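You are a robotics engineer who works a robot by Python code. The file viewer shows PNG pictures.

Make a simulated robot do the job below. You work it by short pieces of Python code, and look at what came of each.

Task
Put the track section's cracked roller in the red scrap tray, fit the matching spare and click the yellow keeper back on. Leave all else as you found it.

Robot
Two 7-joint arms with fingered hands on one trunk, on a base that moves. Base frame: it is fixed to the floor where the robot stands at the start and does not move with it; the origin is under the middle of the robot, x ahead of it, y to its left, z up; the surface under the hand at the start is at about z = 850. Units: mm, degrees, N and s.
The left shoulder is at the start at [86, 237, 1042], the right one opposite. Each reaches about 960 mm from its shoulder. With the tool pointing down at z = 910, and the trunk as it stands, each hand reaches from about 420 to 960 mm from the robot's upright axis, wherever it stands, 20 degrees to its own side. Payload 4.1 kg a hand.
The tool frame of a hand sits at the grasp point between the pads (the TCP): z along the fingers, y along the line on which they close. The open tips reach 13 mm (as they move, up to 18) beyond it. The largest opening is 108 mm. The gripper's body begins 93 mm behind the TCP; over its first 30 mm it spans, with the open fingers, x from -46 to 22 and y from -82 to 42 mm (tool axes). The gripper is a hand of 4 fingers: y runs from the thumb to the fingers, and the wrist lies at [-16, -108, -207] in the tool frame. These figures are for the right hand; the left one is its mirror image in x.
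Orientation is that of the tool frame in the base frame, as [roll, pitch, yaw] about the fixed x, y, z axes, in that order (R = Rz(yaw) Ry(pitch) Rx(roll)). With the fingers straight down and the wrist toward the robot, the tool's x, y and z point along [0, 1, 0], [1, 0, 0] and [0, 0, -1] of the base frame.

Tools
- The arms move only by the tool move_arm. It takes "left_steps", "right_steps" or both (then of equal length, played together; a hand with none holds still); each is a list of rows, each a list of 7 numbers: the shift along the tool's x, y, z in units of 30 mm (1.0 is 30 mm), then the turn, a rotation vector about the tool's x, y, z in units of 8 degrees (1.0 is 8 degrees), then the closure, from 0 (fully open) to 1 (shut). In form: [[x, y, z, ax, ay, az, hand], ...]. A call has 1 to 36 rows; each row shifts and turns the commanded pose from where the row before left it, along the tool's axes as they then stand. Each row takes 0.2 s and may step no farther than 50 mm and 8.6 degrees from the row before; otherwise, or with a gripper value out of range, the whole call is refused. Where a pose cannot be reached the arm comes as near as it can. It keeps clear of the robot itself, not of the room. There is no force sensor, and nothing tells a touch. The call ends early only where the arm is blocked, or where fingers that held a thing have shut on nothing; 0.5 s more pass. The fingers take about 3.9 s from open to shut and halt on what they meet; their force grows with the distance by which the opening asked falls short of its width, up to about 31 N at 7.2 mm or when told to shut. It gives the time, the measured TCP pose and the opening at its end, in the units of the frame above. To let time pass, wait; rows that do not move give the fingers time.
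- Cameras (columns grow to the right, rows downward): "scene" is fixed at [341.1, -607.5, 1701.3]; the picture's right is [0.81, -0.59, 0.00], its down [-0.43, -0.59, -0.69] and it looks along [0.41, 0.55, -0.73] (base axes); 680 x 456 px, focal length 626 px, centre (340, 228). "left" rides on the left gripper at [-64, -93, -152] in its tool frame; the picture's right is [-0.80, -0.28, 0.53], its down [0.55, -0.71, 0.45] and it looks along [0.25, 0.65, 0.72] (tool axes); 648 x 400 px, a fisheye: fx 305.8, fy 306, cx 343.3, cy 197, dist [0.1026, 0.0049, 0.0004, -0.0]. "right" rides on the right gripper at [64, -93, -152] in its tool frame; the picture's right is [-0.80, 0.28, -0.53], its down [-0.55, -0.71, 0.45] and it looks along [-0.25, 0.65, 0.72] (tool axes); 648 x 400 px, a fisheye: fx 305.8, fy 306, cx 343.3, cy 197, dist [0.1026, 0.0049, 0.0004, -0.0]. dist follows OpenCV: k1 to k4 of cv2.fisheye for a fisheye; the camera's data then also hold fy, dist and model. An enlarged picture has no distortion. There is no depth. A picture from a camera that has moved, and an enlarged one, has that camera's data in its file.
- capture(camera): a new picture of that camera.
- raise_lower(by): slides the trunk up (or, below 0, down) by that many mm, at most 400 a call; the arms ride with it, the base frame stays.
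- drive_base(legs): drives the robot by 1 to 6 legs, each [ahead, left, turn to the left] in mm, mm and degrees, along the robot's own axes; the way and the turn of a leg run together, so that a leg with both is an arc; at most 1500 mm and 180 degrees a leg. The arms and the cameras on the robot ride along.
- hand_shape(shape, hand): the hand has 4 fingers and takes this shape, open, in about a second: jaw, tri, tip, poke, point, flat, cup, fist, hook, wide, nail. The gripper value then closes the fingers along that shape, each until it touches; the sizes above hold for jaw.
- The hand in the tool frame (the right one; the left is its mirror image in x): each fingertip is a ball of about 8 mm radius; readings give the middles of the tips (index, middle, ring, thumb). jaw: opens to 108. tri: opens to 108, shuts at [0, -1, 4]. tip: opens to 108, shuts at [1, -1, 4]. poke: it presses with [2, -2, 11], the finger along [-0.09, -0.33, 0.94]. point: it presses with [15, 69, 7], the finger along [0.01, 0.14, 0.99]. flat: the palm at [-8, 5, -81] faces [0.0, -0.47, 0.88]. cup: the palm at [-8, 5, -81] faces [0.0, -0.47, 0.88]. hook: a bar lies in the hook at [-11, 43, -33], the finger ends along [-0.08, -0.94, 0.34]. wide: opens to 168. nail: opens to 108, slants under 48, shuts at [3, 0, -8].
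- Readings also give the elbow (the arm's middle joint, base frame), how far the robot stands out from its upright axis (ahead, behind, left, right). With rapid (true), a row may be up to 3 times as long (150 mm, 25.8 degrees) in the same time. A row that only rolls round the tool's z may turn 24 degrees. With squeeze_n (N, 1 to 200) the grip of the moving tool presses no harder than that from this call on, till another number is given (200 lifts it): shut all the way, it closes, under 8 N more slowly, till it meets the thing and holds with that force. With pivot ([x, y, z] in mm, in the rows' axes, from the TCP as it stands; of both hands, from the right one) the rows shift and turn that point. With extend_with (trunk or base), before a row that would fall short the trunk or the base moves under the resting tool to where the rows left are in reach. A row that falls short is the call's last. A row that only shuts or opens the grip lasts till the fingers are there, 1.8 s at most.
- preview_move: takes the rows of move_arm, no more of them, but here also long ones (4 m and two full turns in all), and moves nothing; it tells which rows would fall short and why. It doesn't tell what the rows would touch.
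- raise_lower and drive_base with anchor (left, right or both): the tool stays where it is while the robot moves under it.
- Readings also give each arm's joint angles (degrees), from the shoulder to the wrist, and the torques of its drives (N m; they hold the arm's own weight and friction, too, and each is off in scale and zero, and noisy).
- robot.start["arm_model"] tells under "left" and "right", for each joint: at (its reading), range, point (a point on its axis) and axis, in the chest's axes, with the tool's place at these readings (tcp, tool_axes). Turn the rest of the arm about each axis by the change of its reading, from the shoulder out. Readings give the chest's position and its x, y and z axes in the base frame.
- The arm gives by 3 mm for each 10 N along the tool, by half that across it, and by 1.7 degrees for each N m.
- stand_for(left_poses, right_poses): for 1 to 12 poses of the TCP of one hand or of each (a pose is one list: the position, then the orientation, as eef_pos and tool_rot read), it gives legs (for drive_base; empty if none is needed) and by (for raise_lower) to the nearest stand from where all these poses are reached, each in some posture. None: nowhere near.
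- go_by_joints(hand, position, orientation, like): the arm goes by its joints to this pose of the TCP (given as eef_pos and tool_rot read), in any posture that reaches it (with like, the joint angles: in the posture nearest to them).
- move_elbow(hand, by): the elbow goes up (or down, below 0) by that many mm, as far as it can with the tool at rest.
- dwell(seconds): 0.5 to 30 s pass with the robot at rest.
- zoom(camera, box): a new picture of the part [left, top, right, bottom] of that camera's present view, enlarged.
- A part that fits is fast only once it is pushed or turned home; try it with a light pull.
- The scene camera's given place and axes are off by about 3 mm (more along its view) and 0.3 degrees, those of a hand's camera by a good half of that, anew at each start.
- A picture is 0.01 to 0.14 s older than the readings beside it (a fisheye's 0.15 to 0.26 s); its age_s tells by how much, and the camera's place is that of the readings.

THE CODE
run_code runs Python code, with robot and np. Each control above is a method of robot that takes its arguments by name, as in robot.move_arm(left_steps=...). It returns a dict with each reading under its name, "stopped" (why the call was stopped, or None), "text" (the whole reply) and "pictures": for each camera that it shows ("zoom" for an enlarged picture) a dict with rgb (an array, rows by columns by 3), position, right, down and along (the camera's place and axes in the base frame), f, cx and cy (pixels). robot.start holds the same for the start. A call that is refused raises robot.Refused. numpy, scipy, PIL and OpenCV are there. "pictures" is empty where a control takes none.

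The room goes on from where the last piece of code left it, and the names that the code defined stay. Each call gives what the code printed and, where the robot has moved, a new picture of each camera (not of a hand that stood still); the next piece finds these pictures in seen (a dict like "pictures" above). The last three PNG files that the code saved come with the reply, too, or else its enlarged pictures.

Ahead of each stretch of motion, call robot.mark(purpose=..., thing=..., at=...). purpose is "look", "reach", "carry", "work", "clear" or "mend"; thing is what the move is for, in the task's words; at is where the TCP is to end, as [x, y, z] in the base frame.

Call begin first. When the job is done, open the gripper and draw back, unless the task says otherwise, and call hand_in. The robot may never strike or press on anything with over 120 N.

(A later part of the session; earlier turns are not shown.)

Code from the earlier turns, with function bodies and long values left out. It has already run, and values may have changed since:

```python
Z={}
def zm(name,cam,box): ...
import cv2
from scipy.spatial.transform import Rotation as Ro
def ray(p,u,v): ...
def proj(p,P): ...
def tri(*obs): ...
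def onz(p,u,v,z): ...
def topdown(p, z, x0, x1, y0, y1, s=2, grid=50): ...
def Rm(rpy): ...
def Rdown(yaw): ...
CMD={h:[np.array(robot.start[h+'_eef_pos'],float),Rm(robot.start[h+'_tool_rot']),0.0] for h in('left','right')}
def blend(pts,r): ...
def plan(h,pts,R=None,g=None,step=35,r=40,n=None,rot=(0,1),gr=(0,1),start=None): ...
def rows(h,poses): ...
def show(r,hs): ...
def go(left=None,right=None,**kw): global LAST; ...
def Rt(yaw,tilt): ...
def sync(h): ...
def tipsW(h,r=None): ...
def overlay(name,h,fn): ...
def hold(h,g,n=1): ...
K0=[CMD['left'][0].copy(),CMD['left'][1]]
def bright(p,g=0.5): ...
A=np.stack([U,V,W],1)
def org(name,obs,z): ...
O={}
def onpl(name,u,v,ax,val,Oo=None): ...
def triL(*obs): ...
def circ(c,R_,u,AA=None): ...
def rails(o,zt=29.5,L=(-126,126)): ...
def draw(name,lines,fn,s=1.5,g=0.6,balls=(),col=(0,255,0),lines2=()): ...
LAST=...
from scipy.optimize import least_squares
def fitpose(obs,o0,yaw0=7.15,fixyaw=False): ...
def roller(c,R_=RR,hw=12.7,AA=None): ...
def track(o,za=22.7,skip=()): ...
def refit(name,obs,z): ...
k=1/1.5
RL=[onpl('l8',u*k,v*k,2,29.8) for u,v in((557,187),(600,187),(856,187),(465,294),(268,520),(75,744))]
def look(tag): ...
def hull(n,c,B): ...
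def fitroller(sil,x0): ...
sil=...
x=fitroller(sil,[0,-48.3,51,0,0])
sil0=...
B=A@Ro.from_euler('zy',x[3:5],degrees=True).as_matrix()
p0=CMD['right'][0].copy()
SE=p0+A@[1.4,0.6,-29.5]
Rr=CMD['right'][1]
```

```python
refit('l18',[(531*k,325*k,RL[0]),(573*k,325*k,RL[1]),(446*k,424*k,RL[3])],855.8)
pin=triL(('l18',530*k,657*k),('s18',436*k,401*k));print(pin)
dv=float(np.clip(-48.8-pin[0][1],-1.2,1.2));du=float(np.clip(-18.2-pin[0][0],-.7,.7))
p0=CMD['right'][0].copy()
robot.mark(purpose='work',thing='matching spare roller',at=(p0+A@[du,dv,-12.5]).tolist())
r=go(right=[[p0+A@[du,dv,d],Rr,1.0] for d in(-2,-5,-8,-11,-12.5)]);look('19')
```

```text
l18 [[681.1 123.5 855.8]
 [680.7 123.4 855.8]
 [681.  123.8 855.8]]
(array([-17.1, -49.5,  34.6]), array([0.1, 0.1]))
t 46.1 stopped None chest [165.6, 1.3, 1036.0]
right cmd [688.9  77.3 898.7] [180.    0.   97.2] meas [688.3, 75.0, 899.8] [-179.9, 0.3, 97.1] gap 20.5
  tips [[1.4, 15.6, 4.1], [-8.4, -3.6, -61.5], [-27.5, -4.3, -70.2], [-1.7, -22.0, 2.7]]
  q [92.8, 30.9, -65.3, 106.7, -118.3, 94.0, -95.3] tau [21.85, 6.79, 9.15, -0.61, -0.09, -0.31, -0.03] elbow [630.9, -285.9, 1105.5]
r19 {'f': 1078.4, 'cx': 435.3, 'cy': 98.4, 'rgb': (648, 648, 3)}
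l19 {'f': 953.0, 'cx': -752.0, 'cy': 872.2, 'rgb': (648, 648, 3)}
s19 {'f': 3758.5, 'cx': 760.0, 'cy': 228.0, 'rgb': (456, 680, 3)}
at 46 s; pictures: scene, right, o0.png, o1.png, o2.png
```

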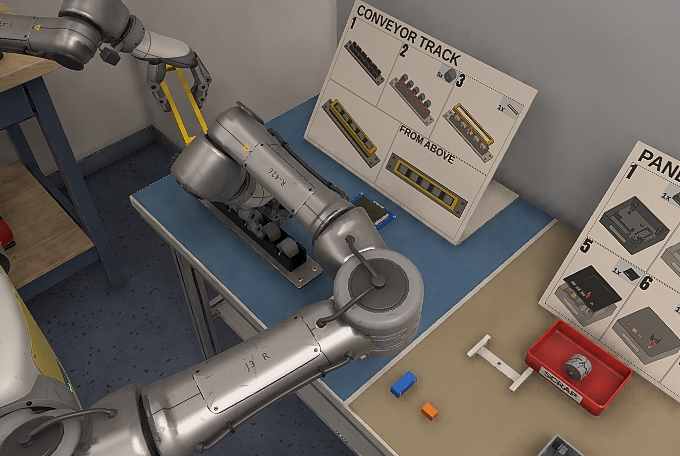

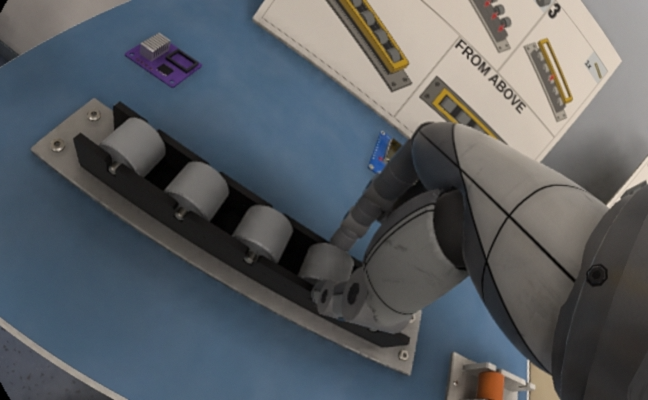

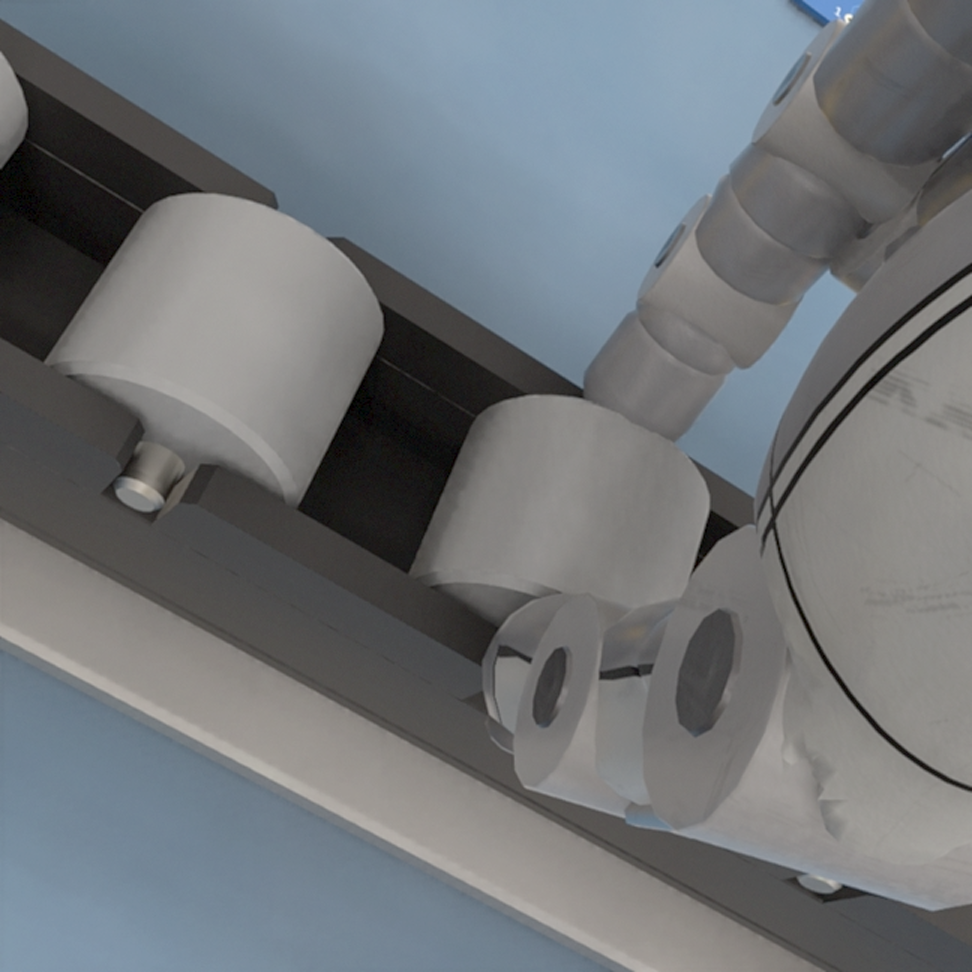

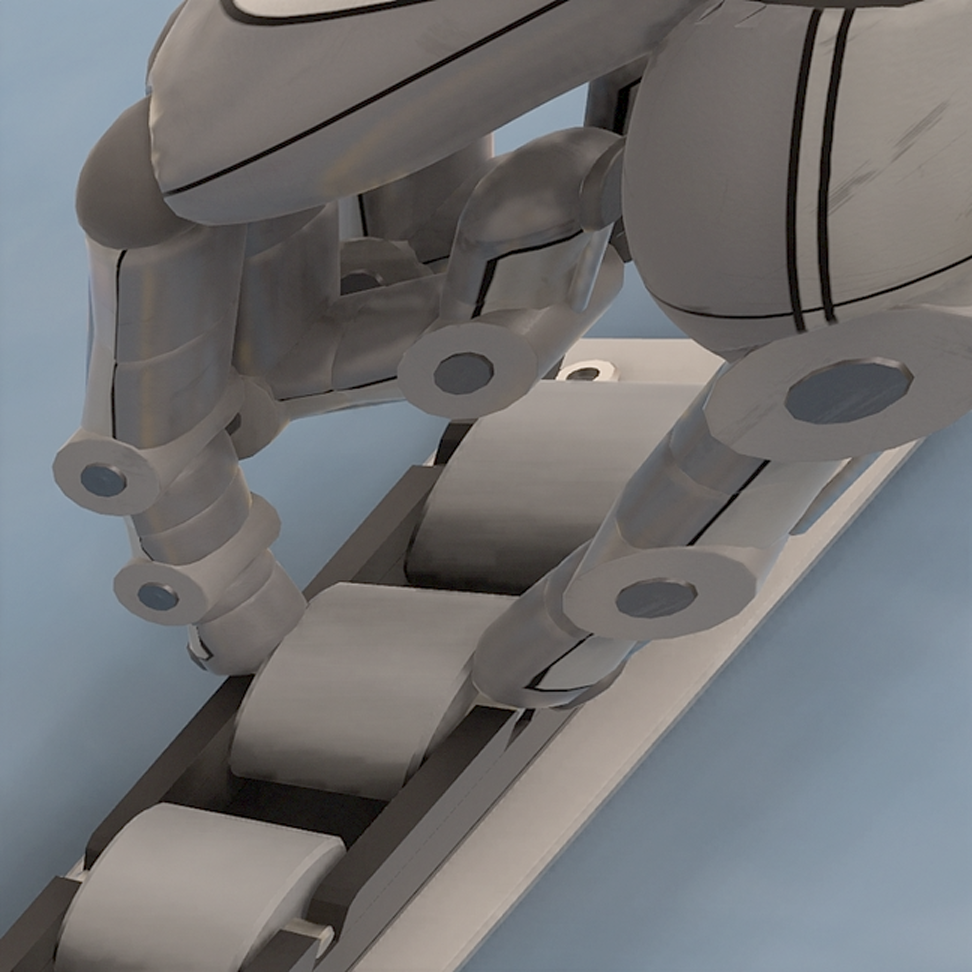

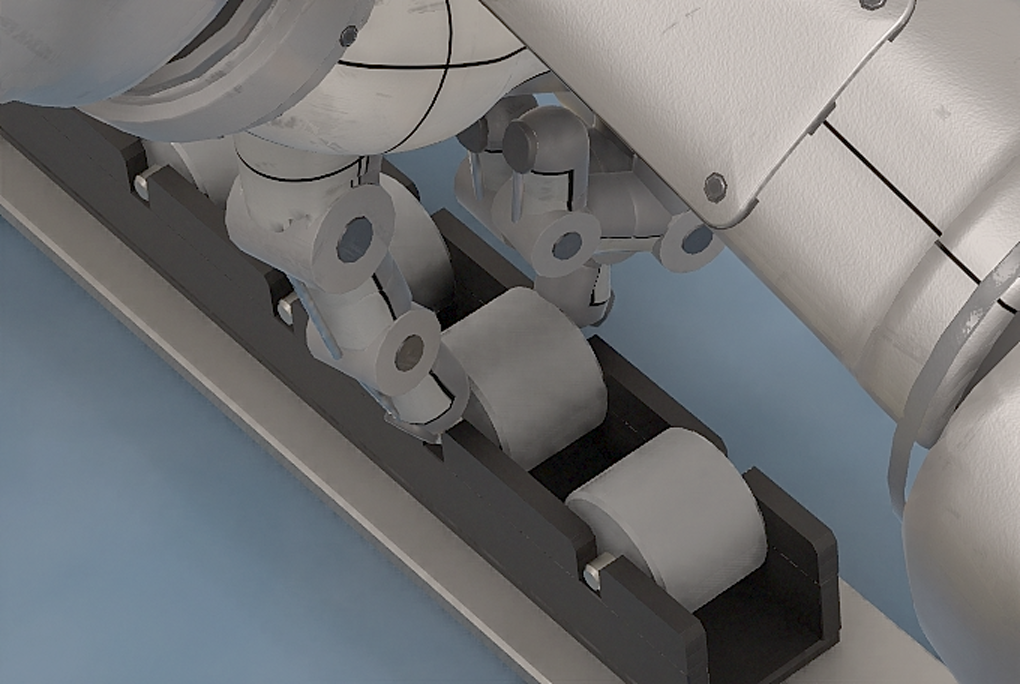

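```python
robot.mark(purpose='clear',thing='matching spare roller',at=CMD['right'][0].tolist())
r=go(right=hold('right',0.62,1));look('20')
```

```text
t 47.9 stopped None chest [165.6, 1.5, 1036.0]
right cmd [688.9  77.3 898.7] [180.    0.   97.2] meas [688.4, 75.1, 899.9] [-179.9, 0.3, 97.1] gap 39.2
  tips [[0.4, 28.1, 4.9], [-8.9, -4.7, -51.6], [-26.9, -7.4, -60.4], [-1.5, -28.9, 2.6]]
  q [92.8, 30.9, -65.3, 106.7, -118.3, 94.0, -95.4] tau [22.28, 6.61, 8.84, -0.83, -0.16, -0.11, 0.0] elbow [630.9, -285.9, 1105.5]
r20 {'f': 1078.4, 'cx': 435.3, 'cy': 98.4, 'rgb': (648, 648, 3)}
l20 {'f': 953.0, 'cx': -752.0, 'cy': 872.2, 'rgb': (648, 648, 3)}
s20 {'f': 3758.5, 'cx': 760.0, 'cy': 228.0, 'rgb': (456, 680, 3)}
at 48 s; pictures: scene, right, o0.png, o1.png, o2.png
```

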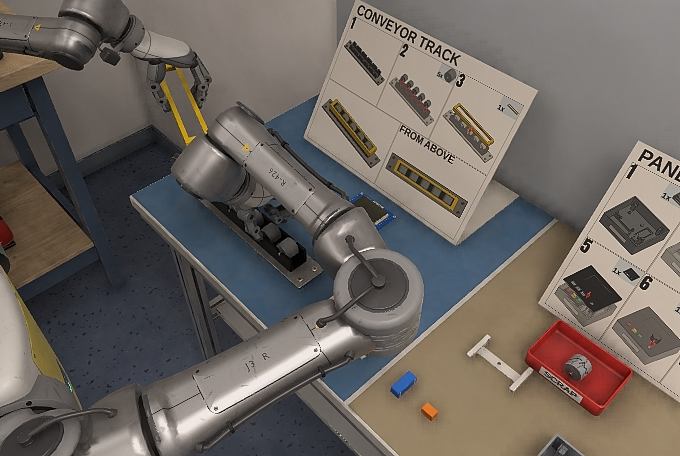

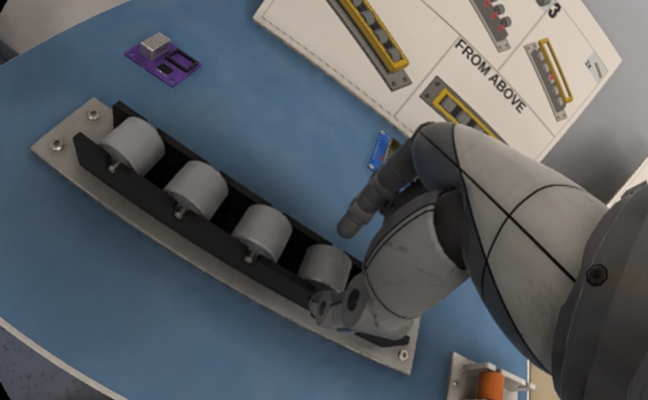

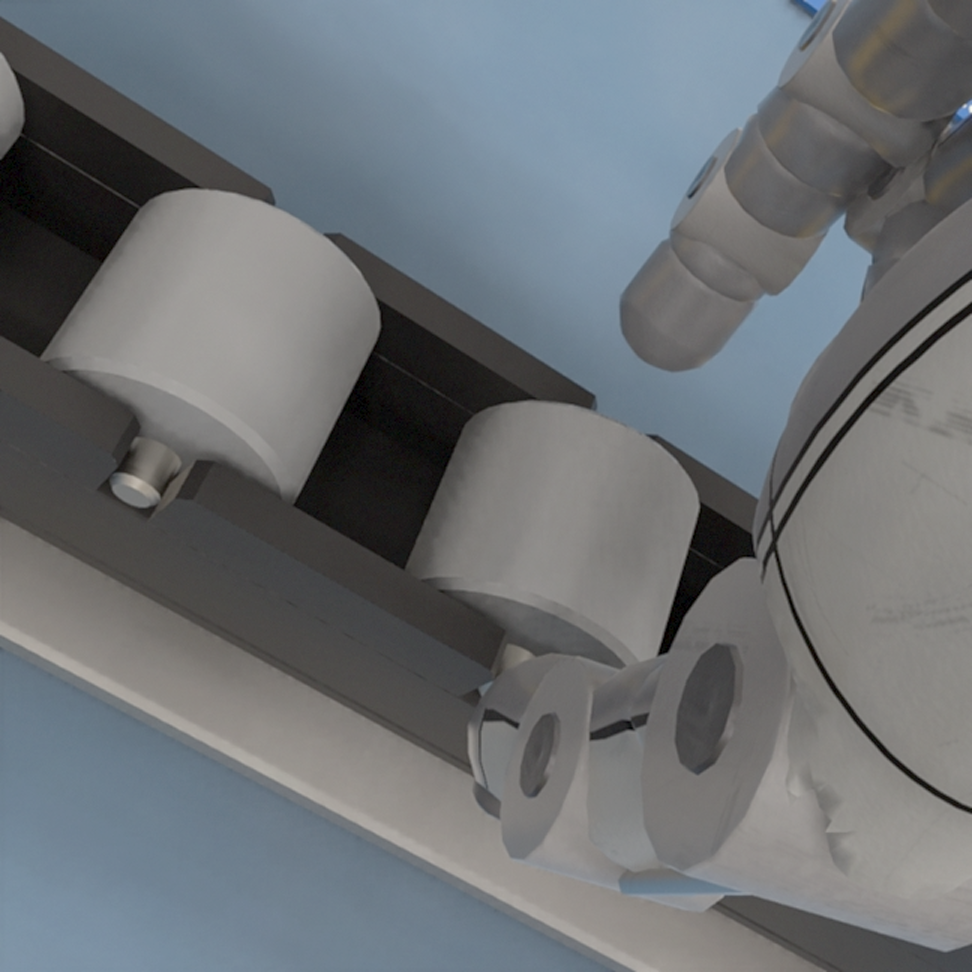

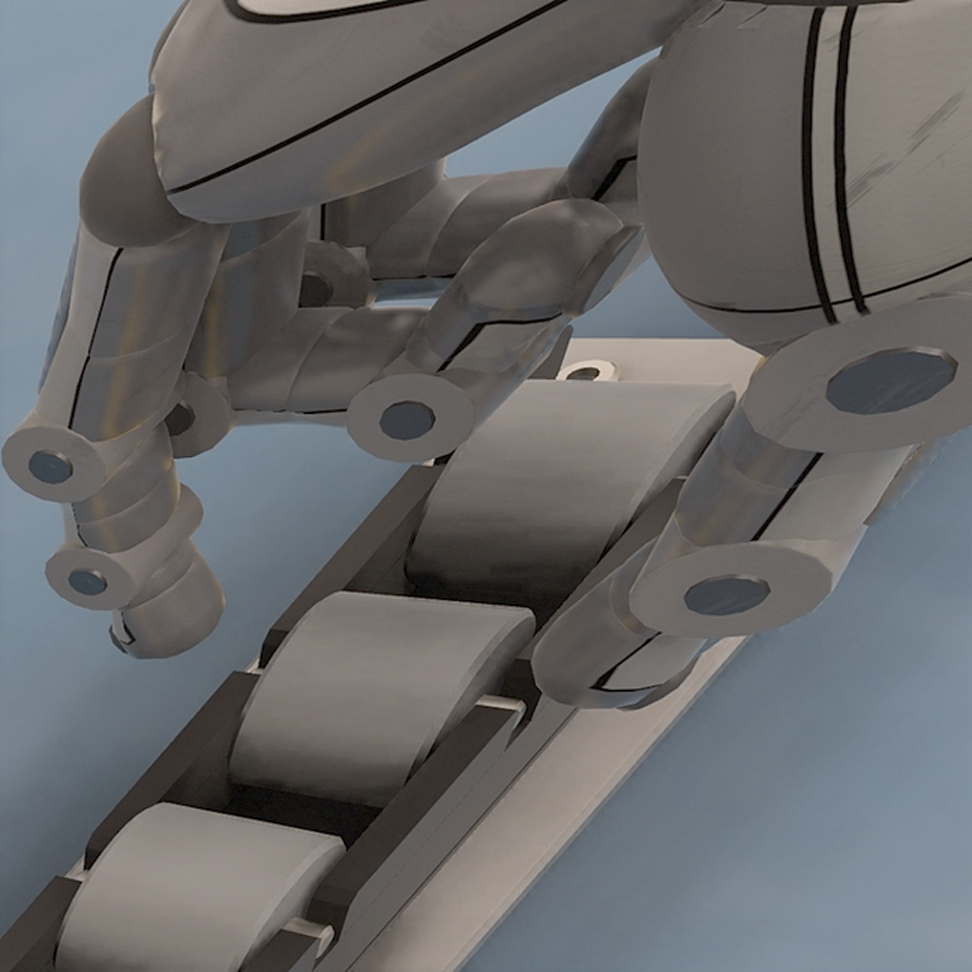

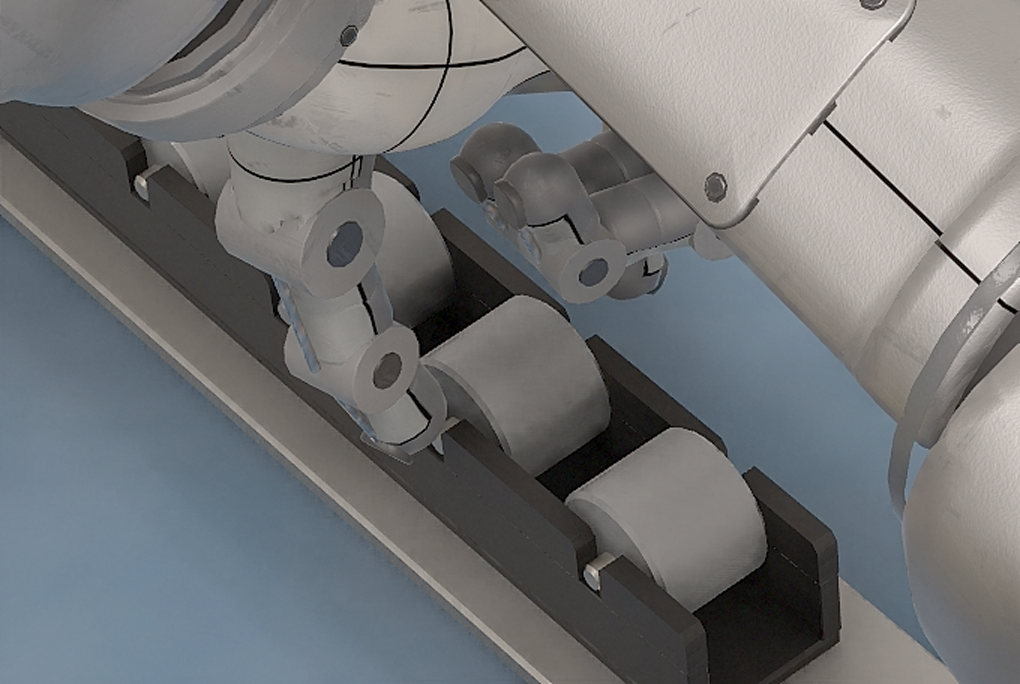

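```python
p0=CMD['right'][0].copy()
pr=plan('right',[p0+[0,0,85],[720,-230,1000]],g=0.0,step=36,r=55,gr=(0.15,1))
hv=K0[0]+[0,0,22]
plf=hold('left',1.0,4)+plan('left',[K0[0]+[0,0,92],hv],K0[1],step=28,r=45,rot=(0,0.72))
n=max(len(pr),len(plf));pr+= [pr[-1]]*(n-len(pr));plf+=[plf[-1]]*(n-len(plf))
pv=robot.preview_move(left_steps=rows('left',plf),right_steps=rows('right',pr))['text'];print(n,pv)
def lookk(tag):
    zm('l%sb'%tag,'left',[480,70,620,200]);zm('l%sc'%tag,'left',[190,285,290,385]);zm('s'+tag,'scene',[185,150,335,293])
if pv.startswith('every'):
    robot.mark(purpose='carry',thing='yellow keeper',at=hv.tolist())
    r=go(left=plf,right=pr);lookk('21')
```

```text
17 every row is in reach
left fingertips at the last pose, as now bent (base frame): [[707.0, 114.0, 901.0], [704.0, 133.0, 901.0], [703.0, 150.0, 905.0], [651.0, 118.0, 902.0]]
right fingertips at the last pose, as now bent (base frame): [[748.0, -228.0, 995.0], [716.0, -241.0, 1051.0], [715.0, -259.0, 1060.0], [691.0, -237.0, 997.0]]
t 52.5 stopped None chest [164.7, -1.3, 1036.2]
left cmd [680.  121.  904.5] [180.    0.   97.2] meas [679.1, 118.5, 904.8] [-179.9, -0.1, 96.9] gap 33.2
  tips [[-9.0, 26.3, 3.5], [10.4, 25.9, 3.0], [27.1, 25.5, -0.8], [2.1, -30.1, 3.8]]
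  q [70.2, 52.3, -55.4, 144.4, 57.3, -111.0, 101.8] tau [14.11, 5.54, 7.94, -0.03, -2.21, 0.06, 0.05] elbow [565.0, 451.5, 1015.5]
right cmd [ 720. -230. 1000.] [180.    0.   97.2] meas [719.5, -231.1, 1001.3] [-179.9, 0.2, 97.1] gap 103.0
  tips [[0.1, 58.3, 3.8], [-8.9, -4.7, -51.6], [-26.9, -7.4, -60.4], [-7.2, -60.8, 2.4]]
  q [80.4, 77.7, -49.5, 113.3, -98.7, 82.6, -131.8] tau [18.03, 6.58, 8.24, -2.15, 0.16, -0.52, -0.01] elbow [463.2, -545.5, 1131.8]
l21b {'f': 912.8, 'cx': -428.0, 'cy': 565.1, 'rgb': (648, 648, 3)}
l21c {'f': 1526.7, 'cx': 909.1, 'cy': -451.1, 'rgb': (648, 648, 3)}
s21 {'f': 1997.6, 'cx': 595.1, 'cy': 248.7, 'rgb': (456, 680, 3)}
at 52 s; pictures: scene, right, left, 150_zoom.png, 151_zoom.png, 152_zoom.png
```

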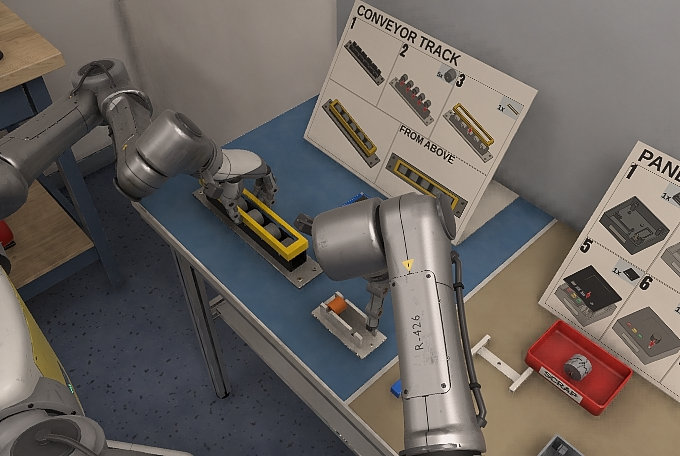

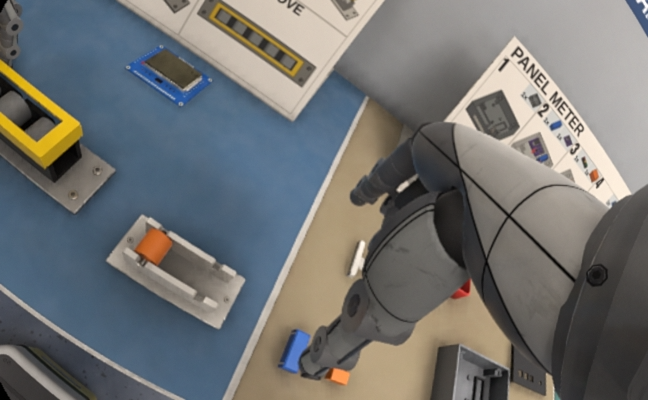

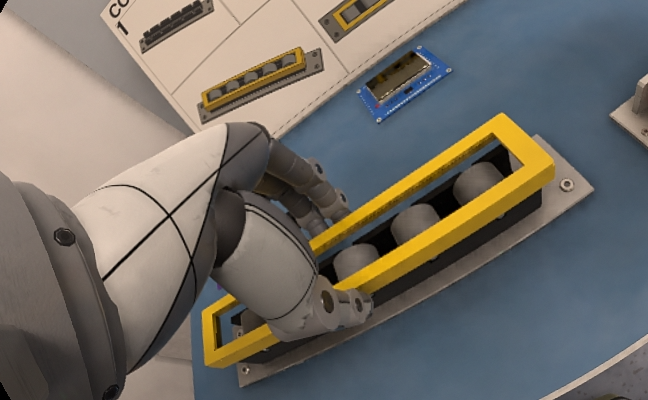

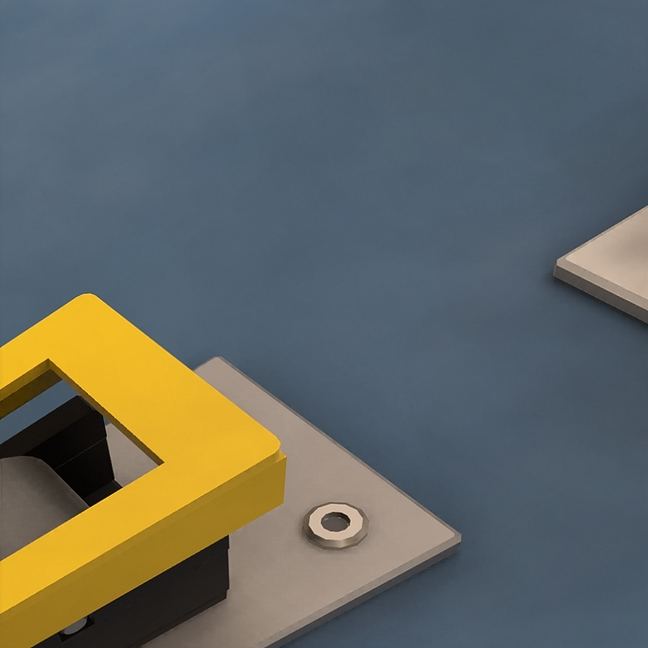

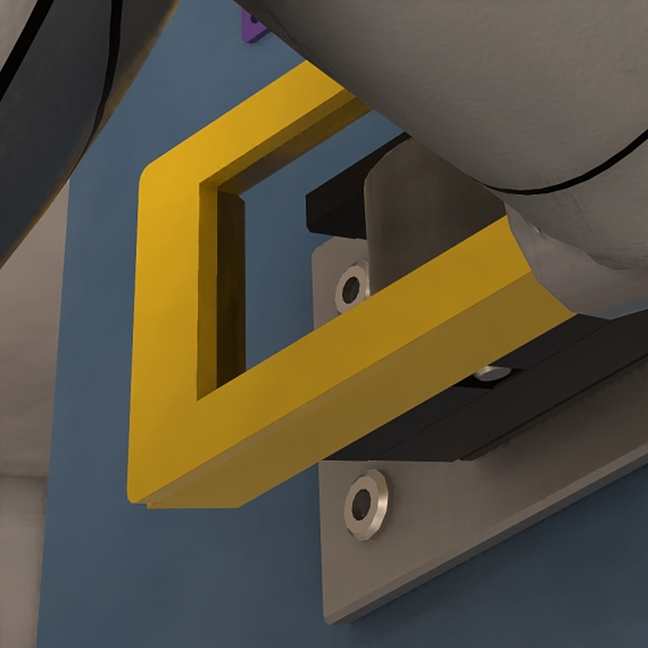

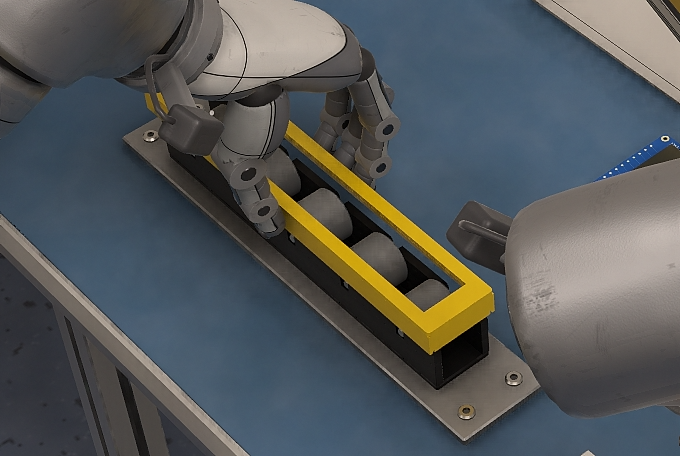

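```python
SC=[(-17.1,-148.2,0),(17.1,-148.2,0),(-17.1,148.2,0),(17.1,148.2,0)]
KC=[(-14.6,-117.1,33.2),(14.6,-117.1,33.2),(-14.6,117.1,33.2),(14.6,117.1,33.2)]
def rel(tag,sc,kc):
    nm=['l%sb'%tag]*2+['l%sc'%tag]*2
    t=fitpose([(n,*uv,L) for n,uv,L in zip(nm,sc,SC) if uv],[679,124,856]);kk=fitpose([(n,*uv,L) for n,uv,L in zip(nm,kc,KC) if uv],[679,124,856])
    d=np.r_[A.T@(kk[:3]-t[:3]),kk[3]-t[3]];print(tag,'keeper-track',d.round(2).tolist());return d
d5=rel('5',[(357,467),(211,357),(257,514),None],[(162,463),(48,360),(210,399),(212,184)])
d6=rel('6',[(361,463),(214,354),(251,513),None],[(164,458),(49,355),(202,397),(205,180)])
d7=rel('7',[(348,511),None,(342,503),(332,286)],[(168,464),(52,359),(200,395),(203,179)])
d21=rel('21',[(336,521),None,(362,504),(350,289)],[(164,463),(48,358),(197,401),(199,183)])
zm('r21','right',[0,90,125,215]);
```

```text
fit [679.49, 124.8, 854.47, 7.26] res [0.1 0.1 0. ]
fit [679.62, 124.98, 854.09, 7.11] res [0.1 0.1 0.1 0.1]
5 keeper-track [0.15, 0.17, -0.38, -0.15]
fit [679.32, 124.92, 856.11, 7.32] res [0. 0. 0.]
fit [679.59, 125.19, 855.88, 7.17] res [0.1 0.  0.1 0.1]
6 keeper-track [0.3, 0.23, -0.23, -0.14]
fit [679.83, 124.4, 856.12, 7.1] res [0.  0.1 0.1]
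fit [678.61, 124.4, 873.42, 6.72] res [0.  0.  0.1 0.1]
7 keeper-track [-1.21, 0.16, 17.3, -0.39]
fit [679.82, 126.26, 856.58, 7.13] res [0.  0.1 0.1]
fit [677.91, 125.72, 878.91, 6.77] res [0.  0.  0.2 0.2]
21 keeper-track [-1.97, -0.3, 22.34, -0.36]
r21 {'f': 758.2, 'cx': 1262.3, 'cy': 488.8, 'rgb': (648, 648, 3)}
at 52 s; pictures: 154_zoom.png
```

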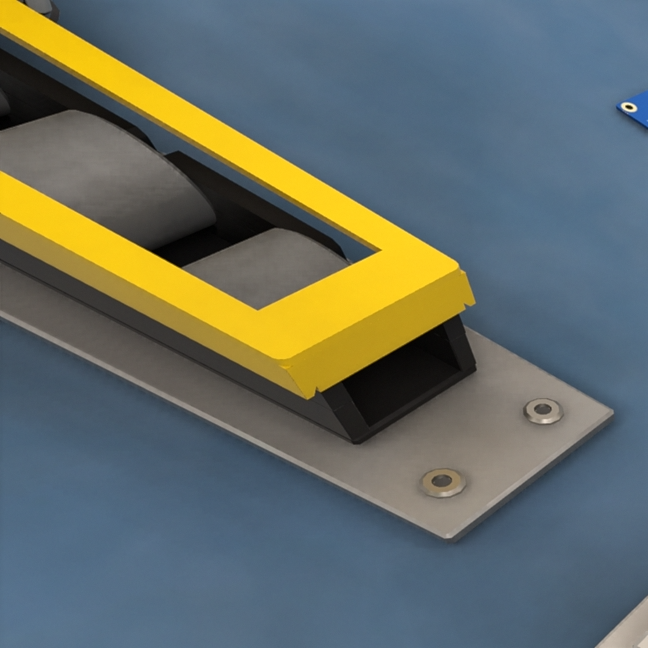

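```python
p0=CMD['left'][0].copy();Rk=Ro.from_euler('z',0.22,degrees=True)*CMD['left'][1]
robot.mark(purpose='carry',thing='yellow keeper',at=(p0+A@[2.2,.5,-6.5]).tolist())
r=go(left=[[p0+A@d,Rk,1.0] for d in([1.2,.3,-2],[2.2,.5,-4.5],[2.2,.5,-6.5])]);lookk('22')
```

```text
t 53.6 stopped None chest [165.9, -1.1, 1031.2]
left cmd [682.1 121.8 898. ] [-180.     0.    97.4] meas [682.0, 119.9, 898.3] [-179.8, -0.2, 97.4] gap 33.2
  tips [[-9.0, 26.3, 3.5], [10.4, 25.9, 3.0], [27.0, 26.6, -0.4], [2.1, -30.1, 3.8]]
  q [74.0, 54.9, -60.8, 144.2, 58.0, -106.5, 104.2] tau [13.43, 5.76, 7.28, -0.16, -2.39, 0.06, 0.01] elbow [563.9, 457.7, 1040.2]
l22b {'f': 912.8, 'cx': -428.0, 'cy': 565.1, 'rgb': (648, 648, 3)}
l22c {'f': 1526.7, 'cx': 909.1, 'cy': -451.1, 'rgb': (648, 648, 3)}
s22 {'f': 1997.6, 'cx': 595.1, 'cy': 248.7, 'rgb': (456, 680, 3)}
at 54 s; pictures: scene, left, 156_zoom.png, 157_zoom.png, 158_zoom.png
```

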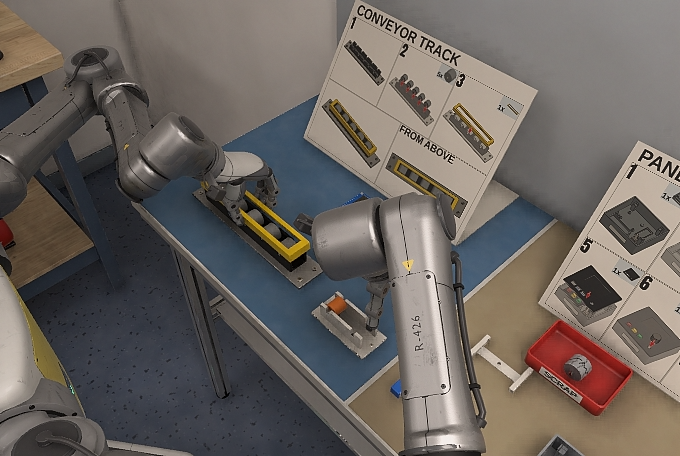

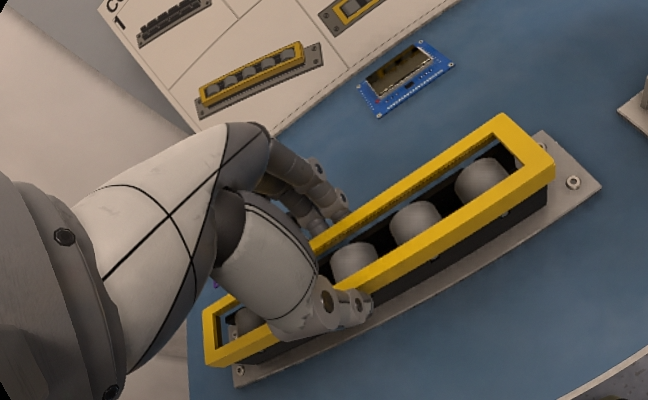

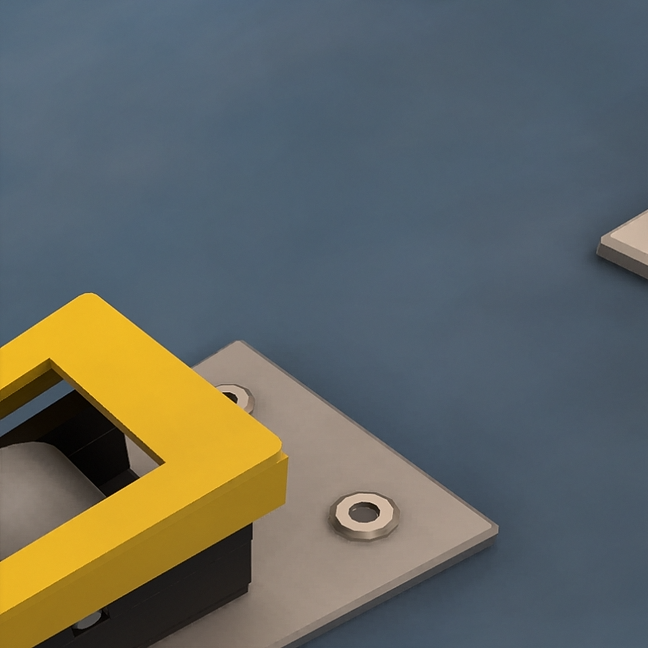

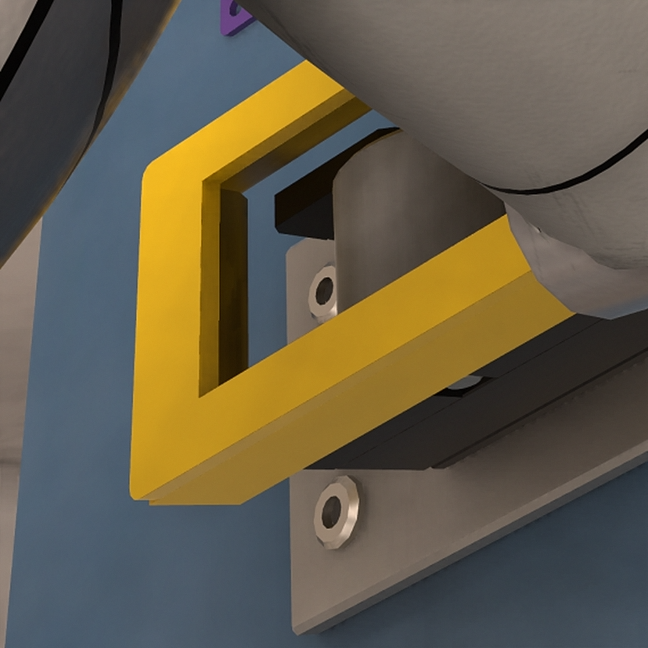

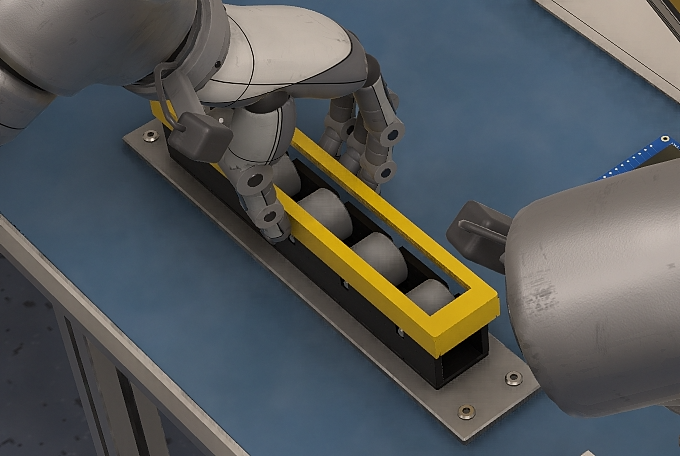

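```python
d22=rel('22',[(364,512),None,(331,511),(323,291)],[(165,463),(49,358),(199,398),(202,180)])
```

```text
fit [680.03, 124.02, 857.17, 7.16] res [0.  0.1 0.1]
fit [680.85, 125.0, 871.83, 7.16] res [0.  0.  0.2 0.2]
22 keeper-track [0.94, 0.86, 14.66, 0.01]
at 54 s; pictures: none, as the robot has not moved
```

```python
p0=CMD['left'][0].copy();Rk=Ro.from_euler('z',-0.06,degrees=True)*CMD['left'][1]
KS=p0+A@[-.75,-.7,-15]
robot.mark(purpose='work',thing='yellow keeper',at=KS.tolist())
r=go(left=[[p0+A@[-.75,-.7,d],Rk,1.0] for d in(-.5,-2,-5,-8)]);lookk('23')
```

```text
t 54.9 stopped None chest [165.1, -0.7, 1034.3]
left cmd [681.5 121.  890. ] [180.    0.   97.3] meas [680.5, 120.1, 890.7] [-179.8, -0.2, 97.4] gap 33.0
  tips [[-9.0, 26.3, 3.5], [10.4, 25.9, 3.0], [27.0, 26.6, -0.4], [2.1, -30.1, 3.8]]
  q [73.4, 54.7, -62.4, 144.3, 56.2, -106.0, 104.8] tau [14.19, 5.41, 7.59, 0.02, -2.31, 0.02, 0.09] elbow [563.5, 456.9, 1037.9]
l23b {'f': 912.8, 'cx': -428.0, 'cy': 565.1, 'rgb': (648, 648, 3)}
l23c {'f': 1526.7, 'cx': 909.1, 'cy': -451.1, 'rgb': (648, 648, 3)}
s23 {'f': 1997.6, 'cx': 595.1, 'cy': 248.7, 'rgb': (456, 680, 3)}
at 55 s; pictures: scene, left, 161_zoom.png, 162_zoom.png, 163_zoom.png
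```

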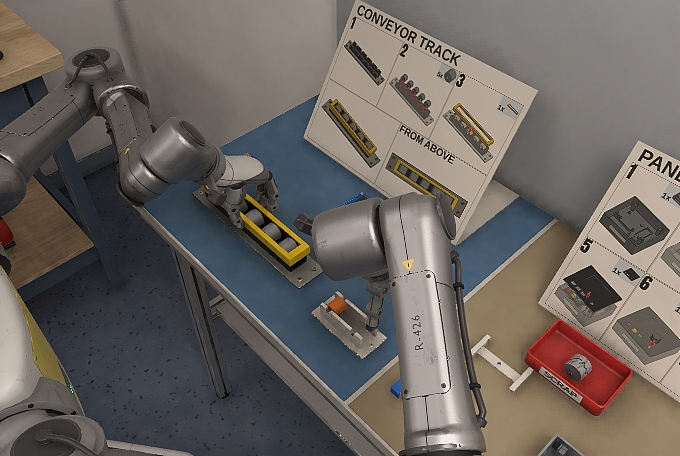

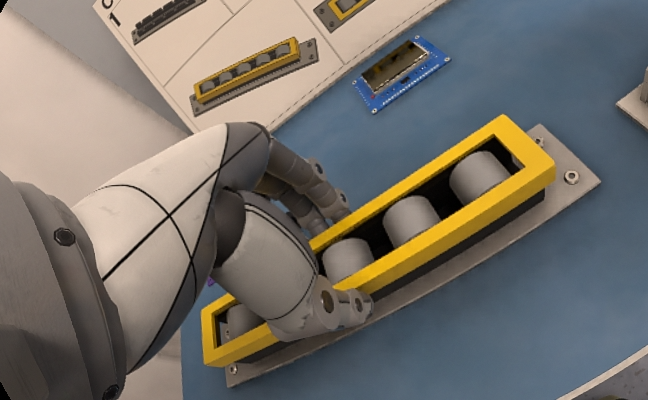

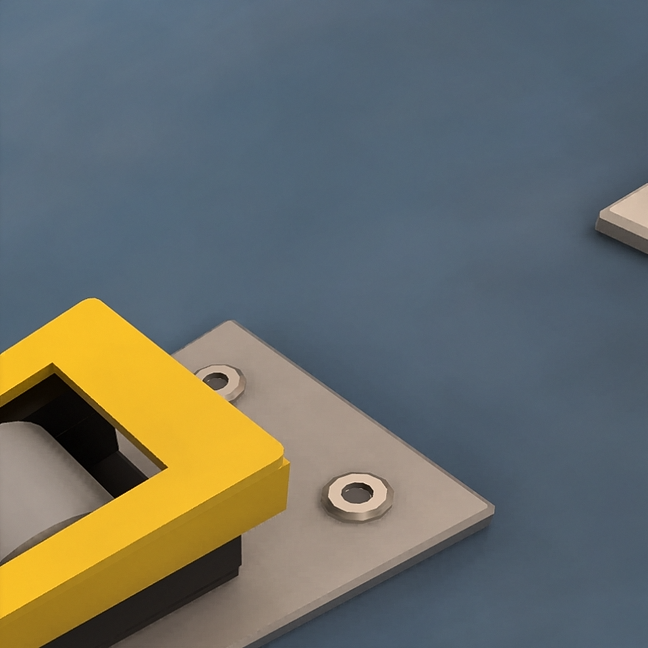

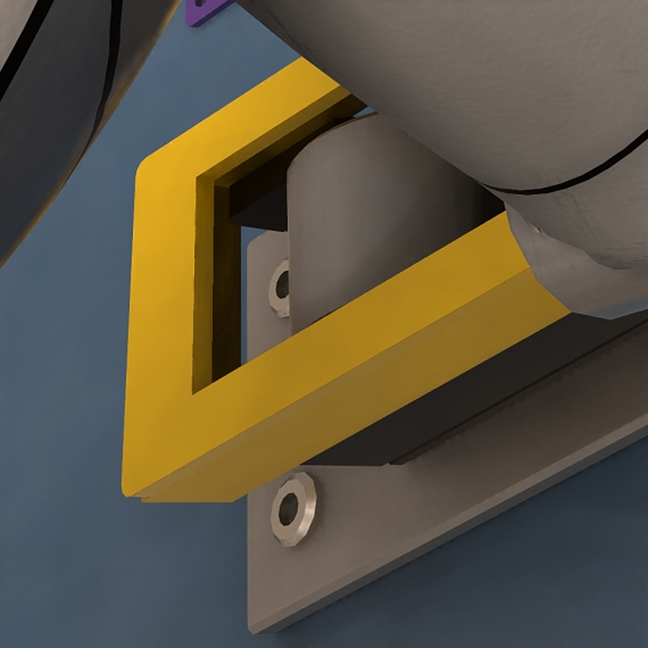

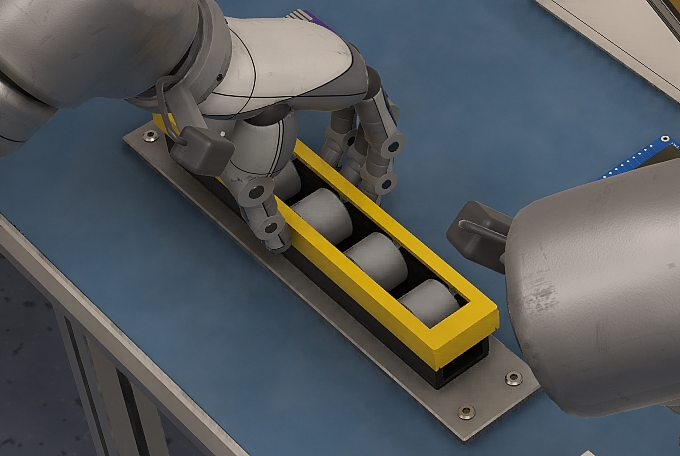

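```python
d23=rel('23',[(357,492),(217,381),(289,508),None],[(167,469),(52,363),(192,394),(196,175)])
if d23[2]<9:
    robot.mark(purpose='work',thing='yellow keeper',at=KS.tolist())
    r=go(left=[[KS+[0,0,d],Rk,1.0] for d in(4,1,-1.5,-3.5,-5.5,-7)]);lookk('24')
```

```text
fit [679.46, 124.47, 856.96, 7.04] res [0.1 0.1 0. ]
fit [679.11, 124.83, 865.1, 6.48] res [0.1 0.2 0.3 0.3]
23 keeper-track [-0.3, 0.41, 8.14, -0.57]
t 56.6 stopped None chest [163.4, -0.7, 1036.4]
left cmd [681.5 121.  876. ] [180.    0.   97.3] meas [680.1, 120.0, 881.9] [-180.0, -0.2, 97.3] gap 34.0
  tips [[-8.4, 24.8, 4.5], [10.4, 25.9, 3.0], [27.1, 26.6, 0.0], [2.1, -30.1, 3.8]]
  q [73.1, 55.1, -65.0, 144.2, 54.0, -104.4, 105.2] tau [11.15, 3.74, 3.98, -0.3, -0.18, 0.53, 0.1] elbow [562.3, 461.9, 1036.5]
l24b {'f': 912.8, 'cx': -428.0, 'cy': 565.1, 'rgb': (648, 648, 3)}
l24c {'f': 1526.7, 'cx': 909.1, 'cy': -451.1, 'rgb': (648, 648, 3)}
s24 {'f': 1997.6, 'cx': 595.1, 'cy': 248.7, 'rgb': (456, 680, 3)}
at 57 s; pictures: scene, left, 166_zoom.png, 167_zoom.png, 168_zoom.png
```

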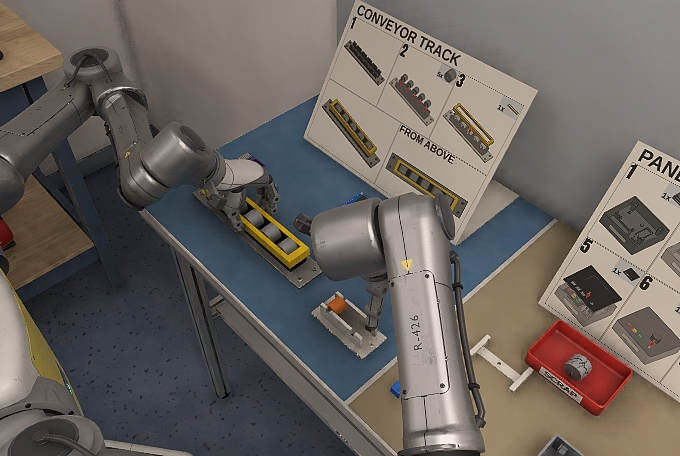

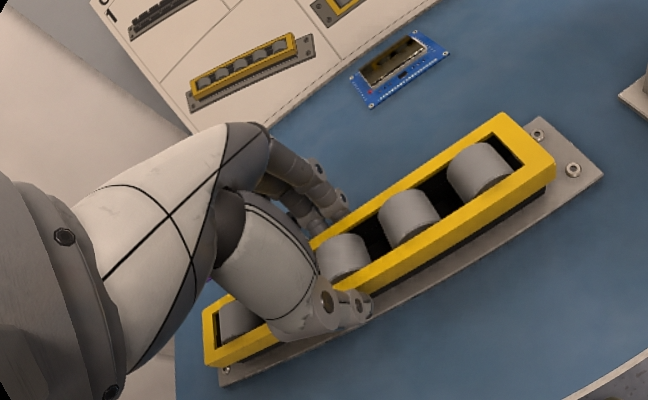

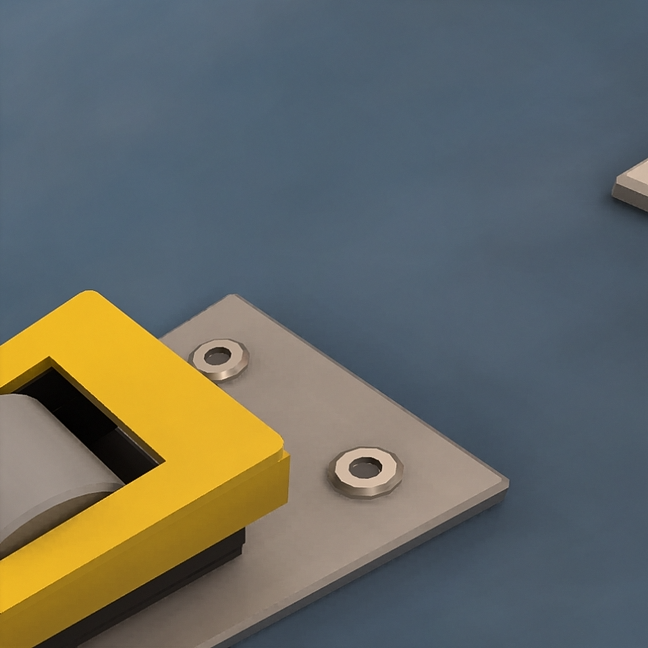

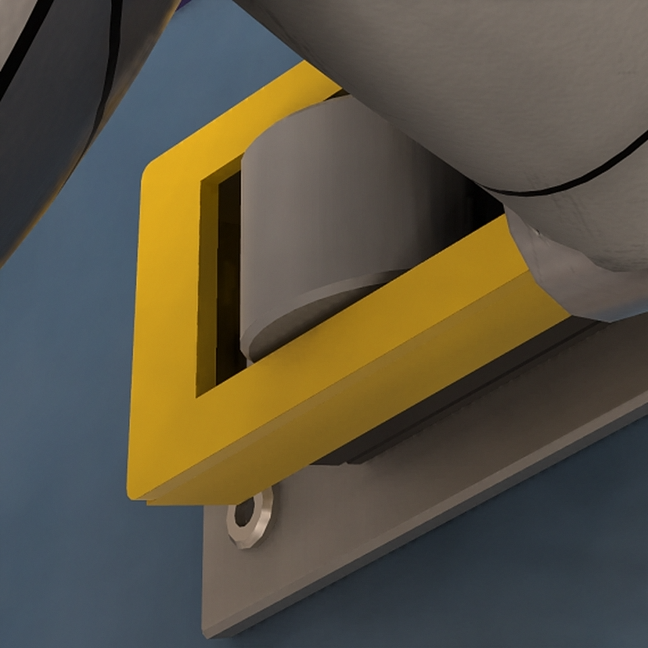

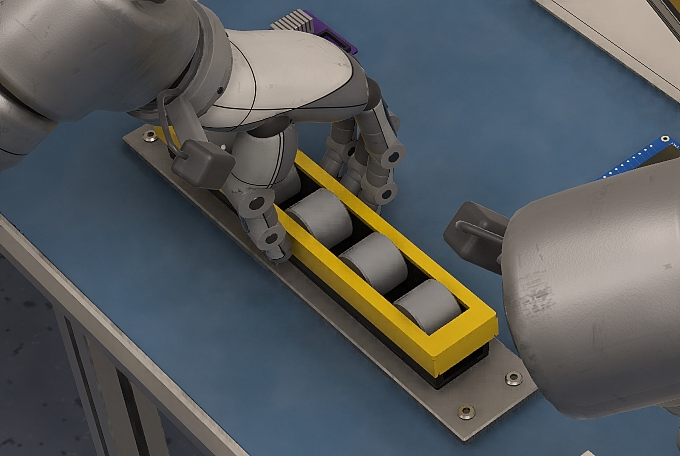

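```python
d24=rel('24',[(365,467),(217,356),(245,512),None],[(166,461),(50,356),(195,398),(200,180)])
def jac(h,r):
    m=robot.start['arm_model'][h];pts=np.array(m['point'],float);ax=np.array(m['axis'],float);tcp=np.array(m['tcp'],float)
    dq=np.radians(np.array(r[h+'_joint angles'])-m['at'])
    for i in range(7):
        Rj=Ro.from_rotvec(ax[i]*dq[i])
        for j in range(i+1,7): pts[j]=pts[i]+Rj.apply(pts[j]-pts[i]);ax[j]=Rj.apply(ax[j])
        tcp=pts[i]+Rj.apply(tcp-pts[i])
    return np.cross(ax,tcp-pts)/1000,tcp
tau0=np.array([14.3,5.5,7.45,0.0,-2.3,0.02,0.04])
def force(r):
    J,t=jac('left',r);F=np.linalg.lstsq(J,np.array(r['left_joint torques'])-tau0,rcond=None)[0];print('tcp',t+r['chest position'],'force by hand',F,'pred',J@F,'seen',np.array(r['left_joint torques'])-tau0)
force(LAST)
```

```text
fit [679.34, 125.59, 855.47, 7.22] res [0. 0. 0.]
fit [679.55, 125.79, 855.28, 7.14] res [0.1 0.1 0.1 0.1]
24 keeper-track [0.24, 0.17, -0.2, -0.08]
tcp [677.6 120.  885.1] force by hand [ 0.6 -2.1 -9.5] pred [-3.7 -1.7 -3.2 -0.   1.4  0.6 -0. ] seen [-3.2 -1.8 -3.5 -0.3  2.1  0.5  0.1]
at 57 s; pictures: none, as the robot has not moved
```

```python
robot.mark(purpose='work',thing='yellow keeper',at=KS.tolist())
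r=go(left=[[KS+[0,0,d],Rk,1.0] for d in(-10,-12.5)]);force(r)
r=go(left=[[KS+[0,0,d],Rk,1.0] for d in(-8,-3,0,1.7)]);force(r);lookk('25')
```

```text
t 57.5 stopped None chest [162.2, -1.0, 1035.4]
left cmd [681.5 121.  870.5] [180.    0.   97.3] meas [680.6, 120.3, 881.3] [179.6, 0.0, 97.2] gap 34.2
  tips [[-8.3, 24.9, 3.5], [10.4, 25.9, 3.0], [28.5, 26.5, 0.3], [2.1, -30.1, 3.8]]
  q [72.0, 54.7, -64.0, 144.2, 53.4, -105.0, 104.4] tau [7.05, 4.17, -0.05, -0.72, 2.7, 0.59, 0.0] elbow [561.6, 463.1, 1031.8]
tcp [676.6 119.9 883.3] force by hand [ -0.6   0.5 -19. ] pred [-8.3 -1.5 -7.1 -0.1  3.2  0.2 -0.2] seen [-7.3 -1.3 -7.5 -0.7  5.   0.6 -0. ]
t 58.8 stopped None chest [165.2, -0.5, 1036.3]
left cmd [681.5 121.  884.7] [180.    0.   97.3] meas [681.7, 119.7, 883.6] [-179.9, 0.0, 97.3] gap 33.8
  tips [[-8.3, 24.9, 3.5], [10.4, 25.9, 3.0], [28.5, 26.5, 0.3], [2.1, -30.1, 3.8]]
  q [72.5, 54.7, -63.6, 144.4, 54.4, -105.3, 104.7] tau [15.95, 5.86, 9.16, -0.39, -3.85, -0.2, 0.1] elbow [566.0, 460.0, 1034.8]
tcp [677.8 119.6 887.9] force by hand [ 2.  -0.4  3.8] pred [ 1.9  0.4  1.6 -0.6 -0.9 -0.   0.1] seen [ 1.6  0.4  1.7 -0.4 -1.6 -0.2  0.1]
l25b {'f': 912.8, 'cx': -428.0, 'cy': 565.1, 'rgb': (648, 648, 3)}
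l25c {'f': 1526.7, 'cx': 909.1, 'cy': -451.1, 'rgb': (648, 648, 3)}
s25 {'f': 1997.6, 'cx': 595.1, 'cy': 248.7, 'rgb': (456, 680, 3)}
at 59 s; pictures: scene, 172_zoom.png, 173_zoom.png, 174_zoom.png
```

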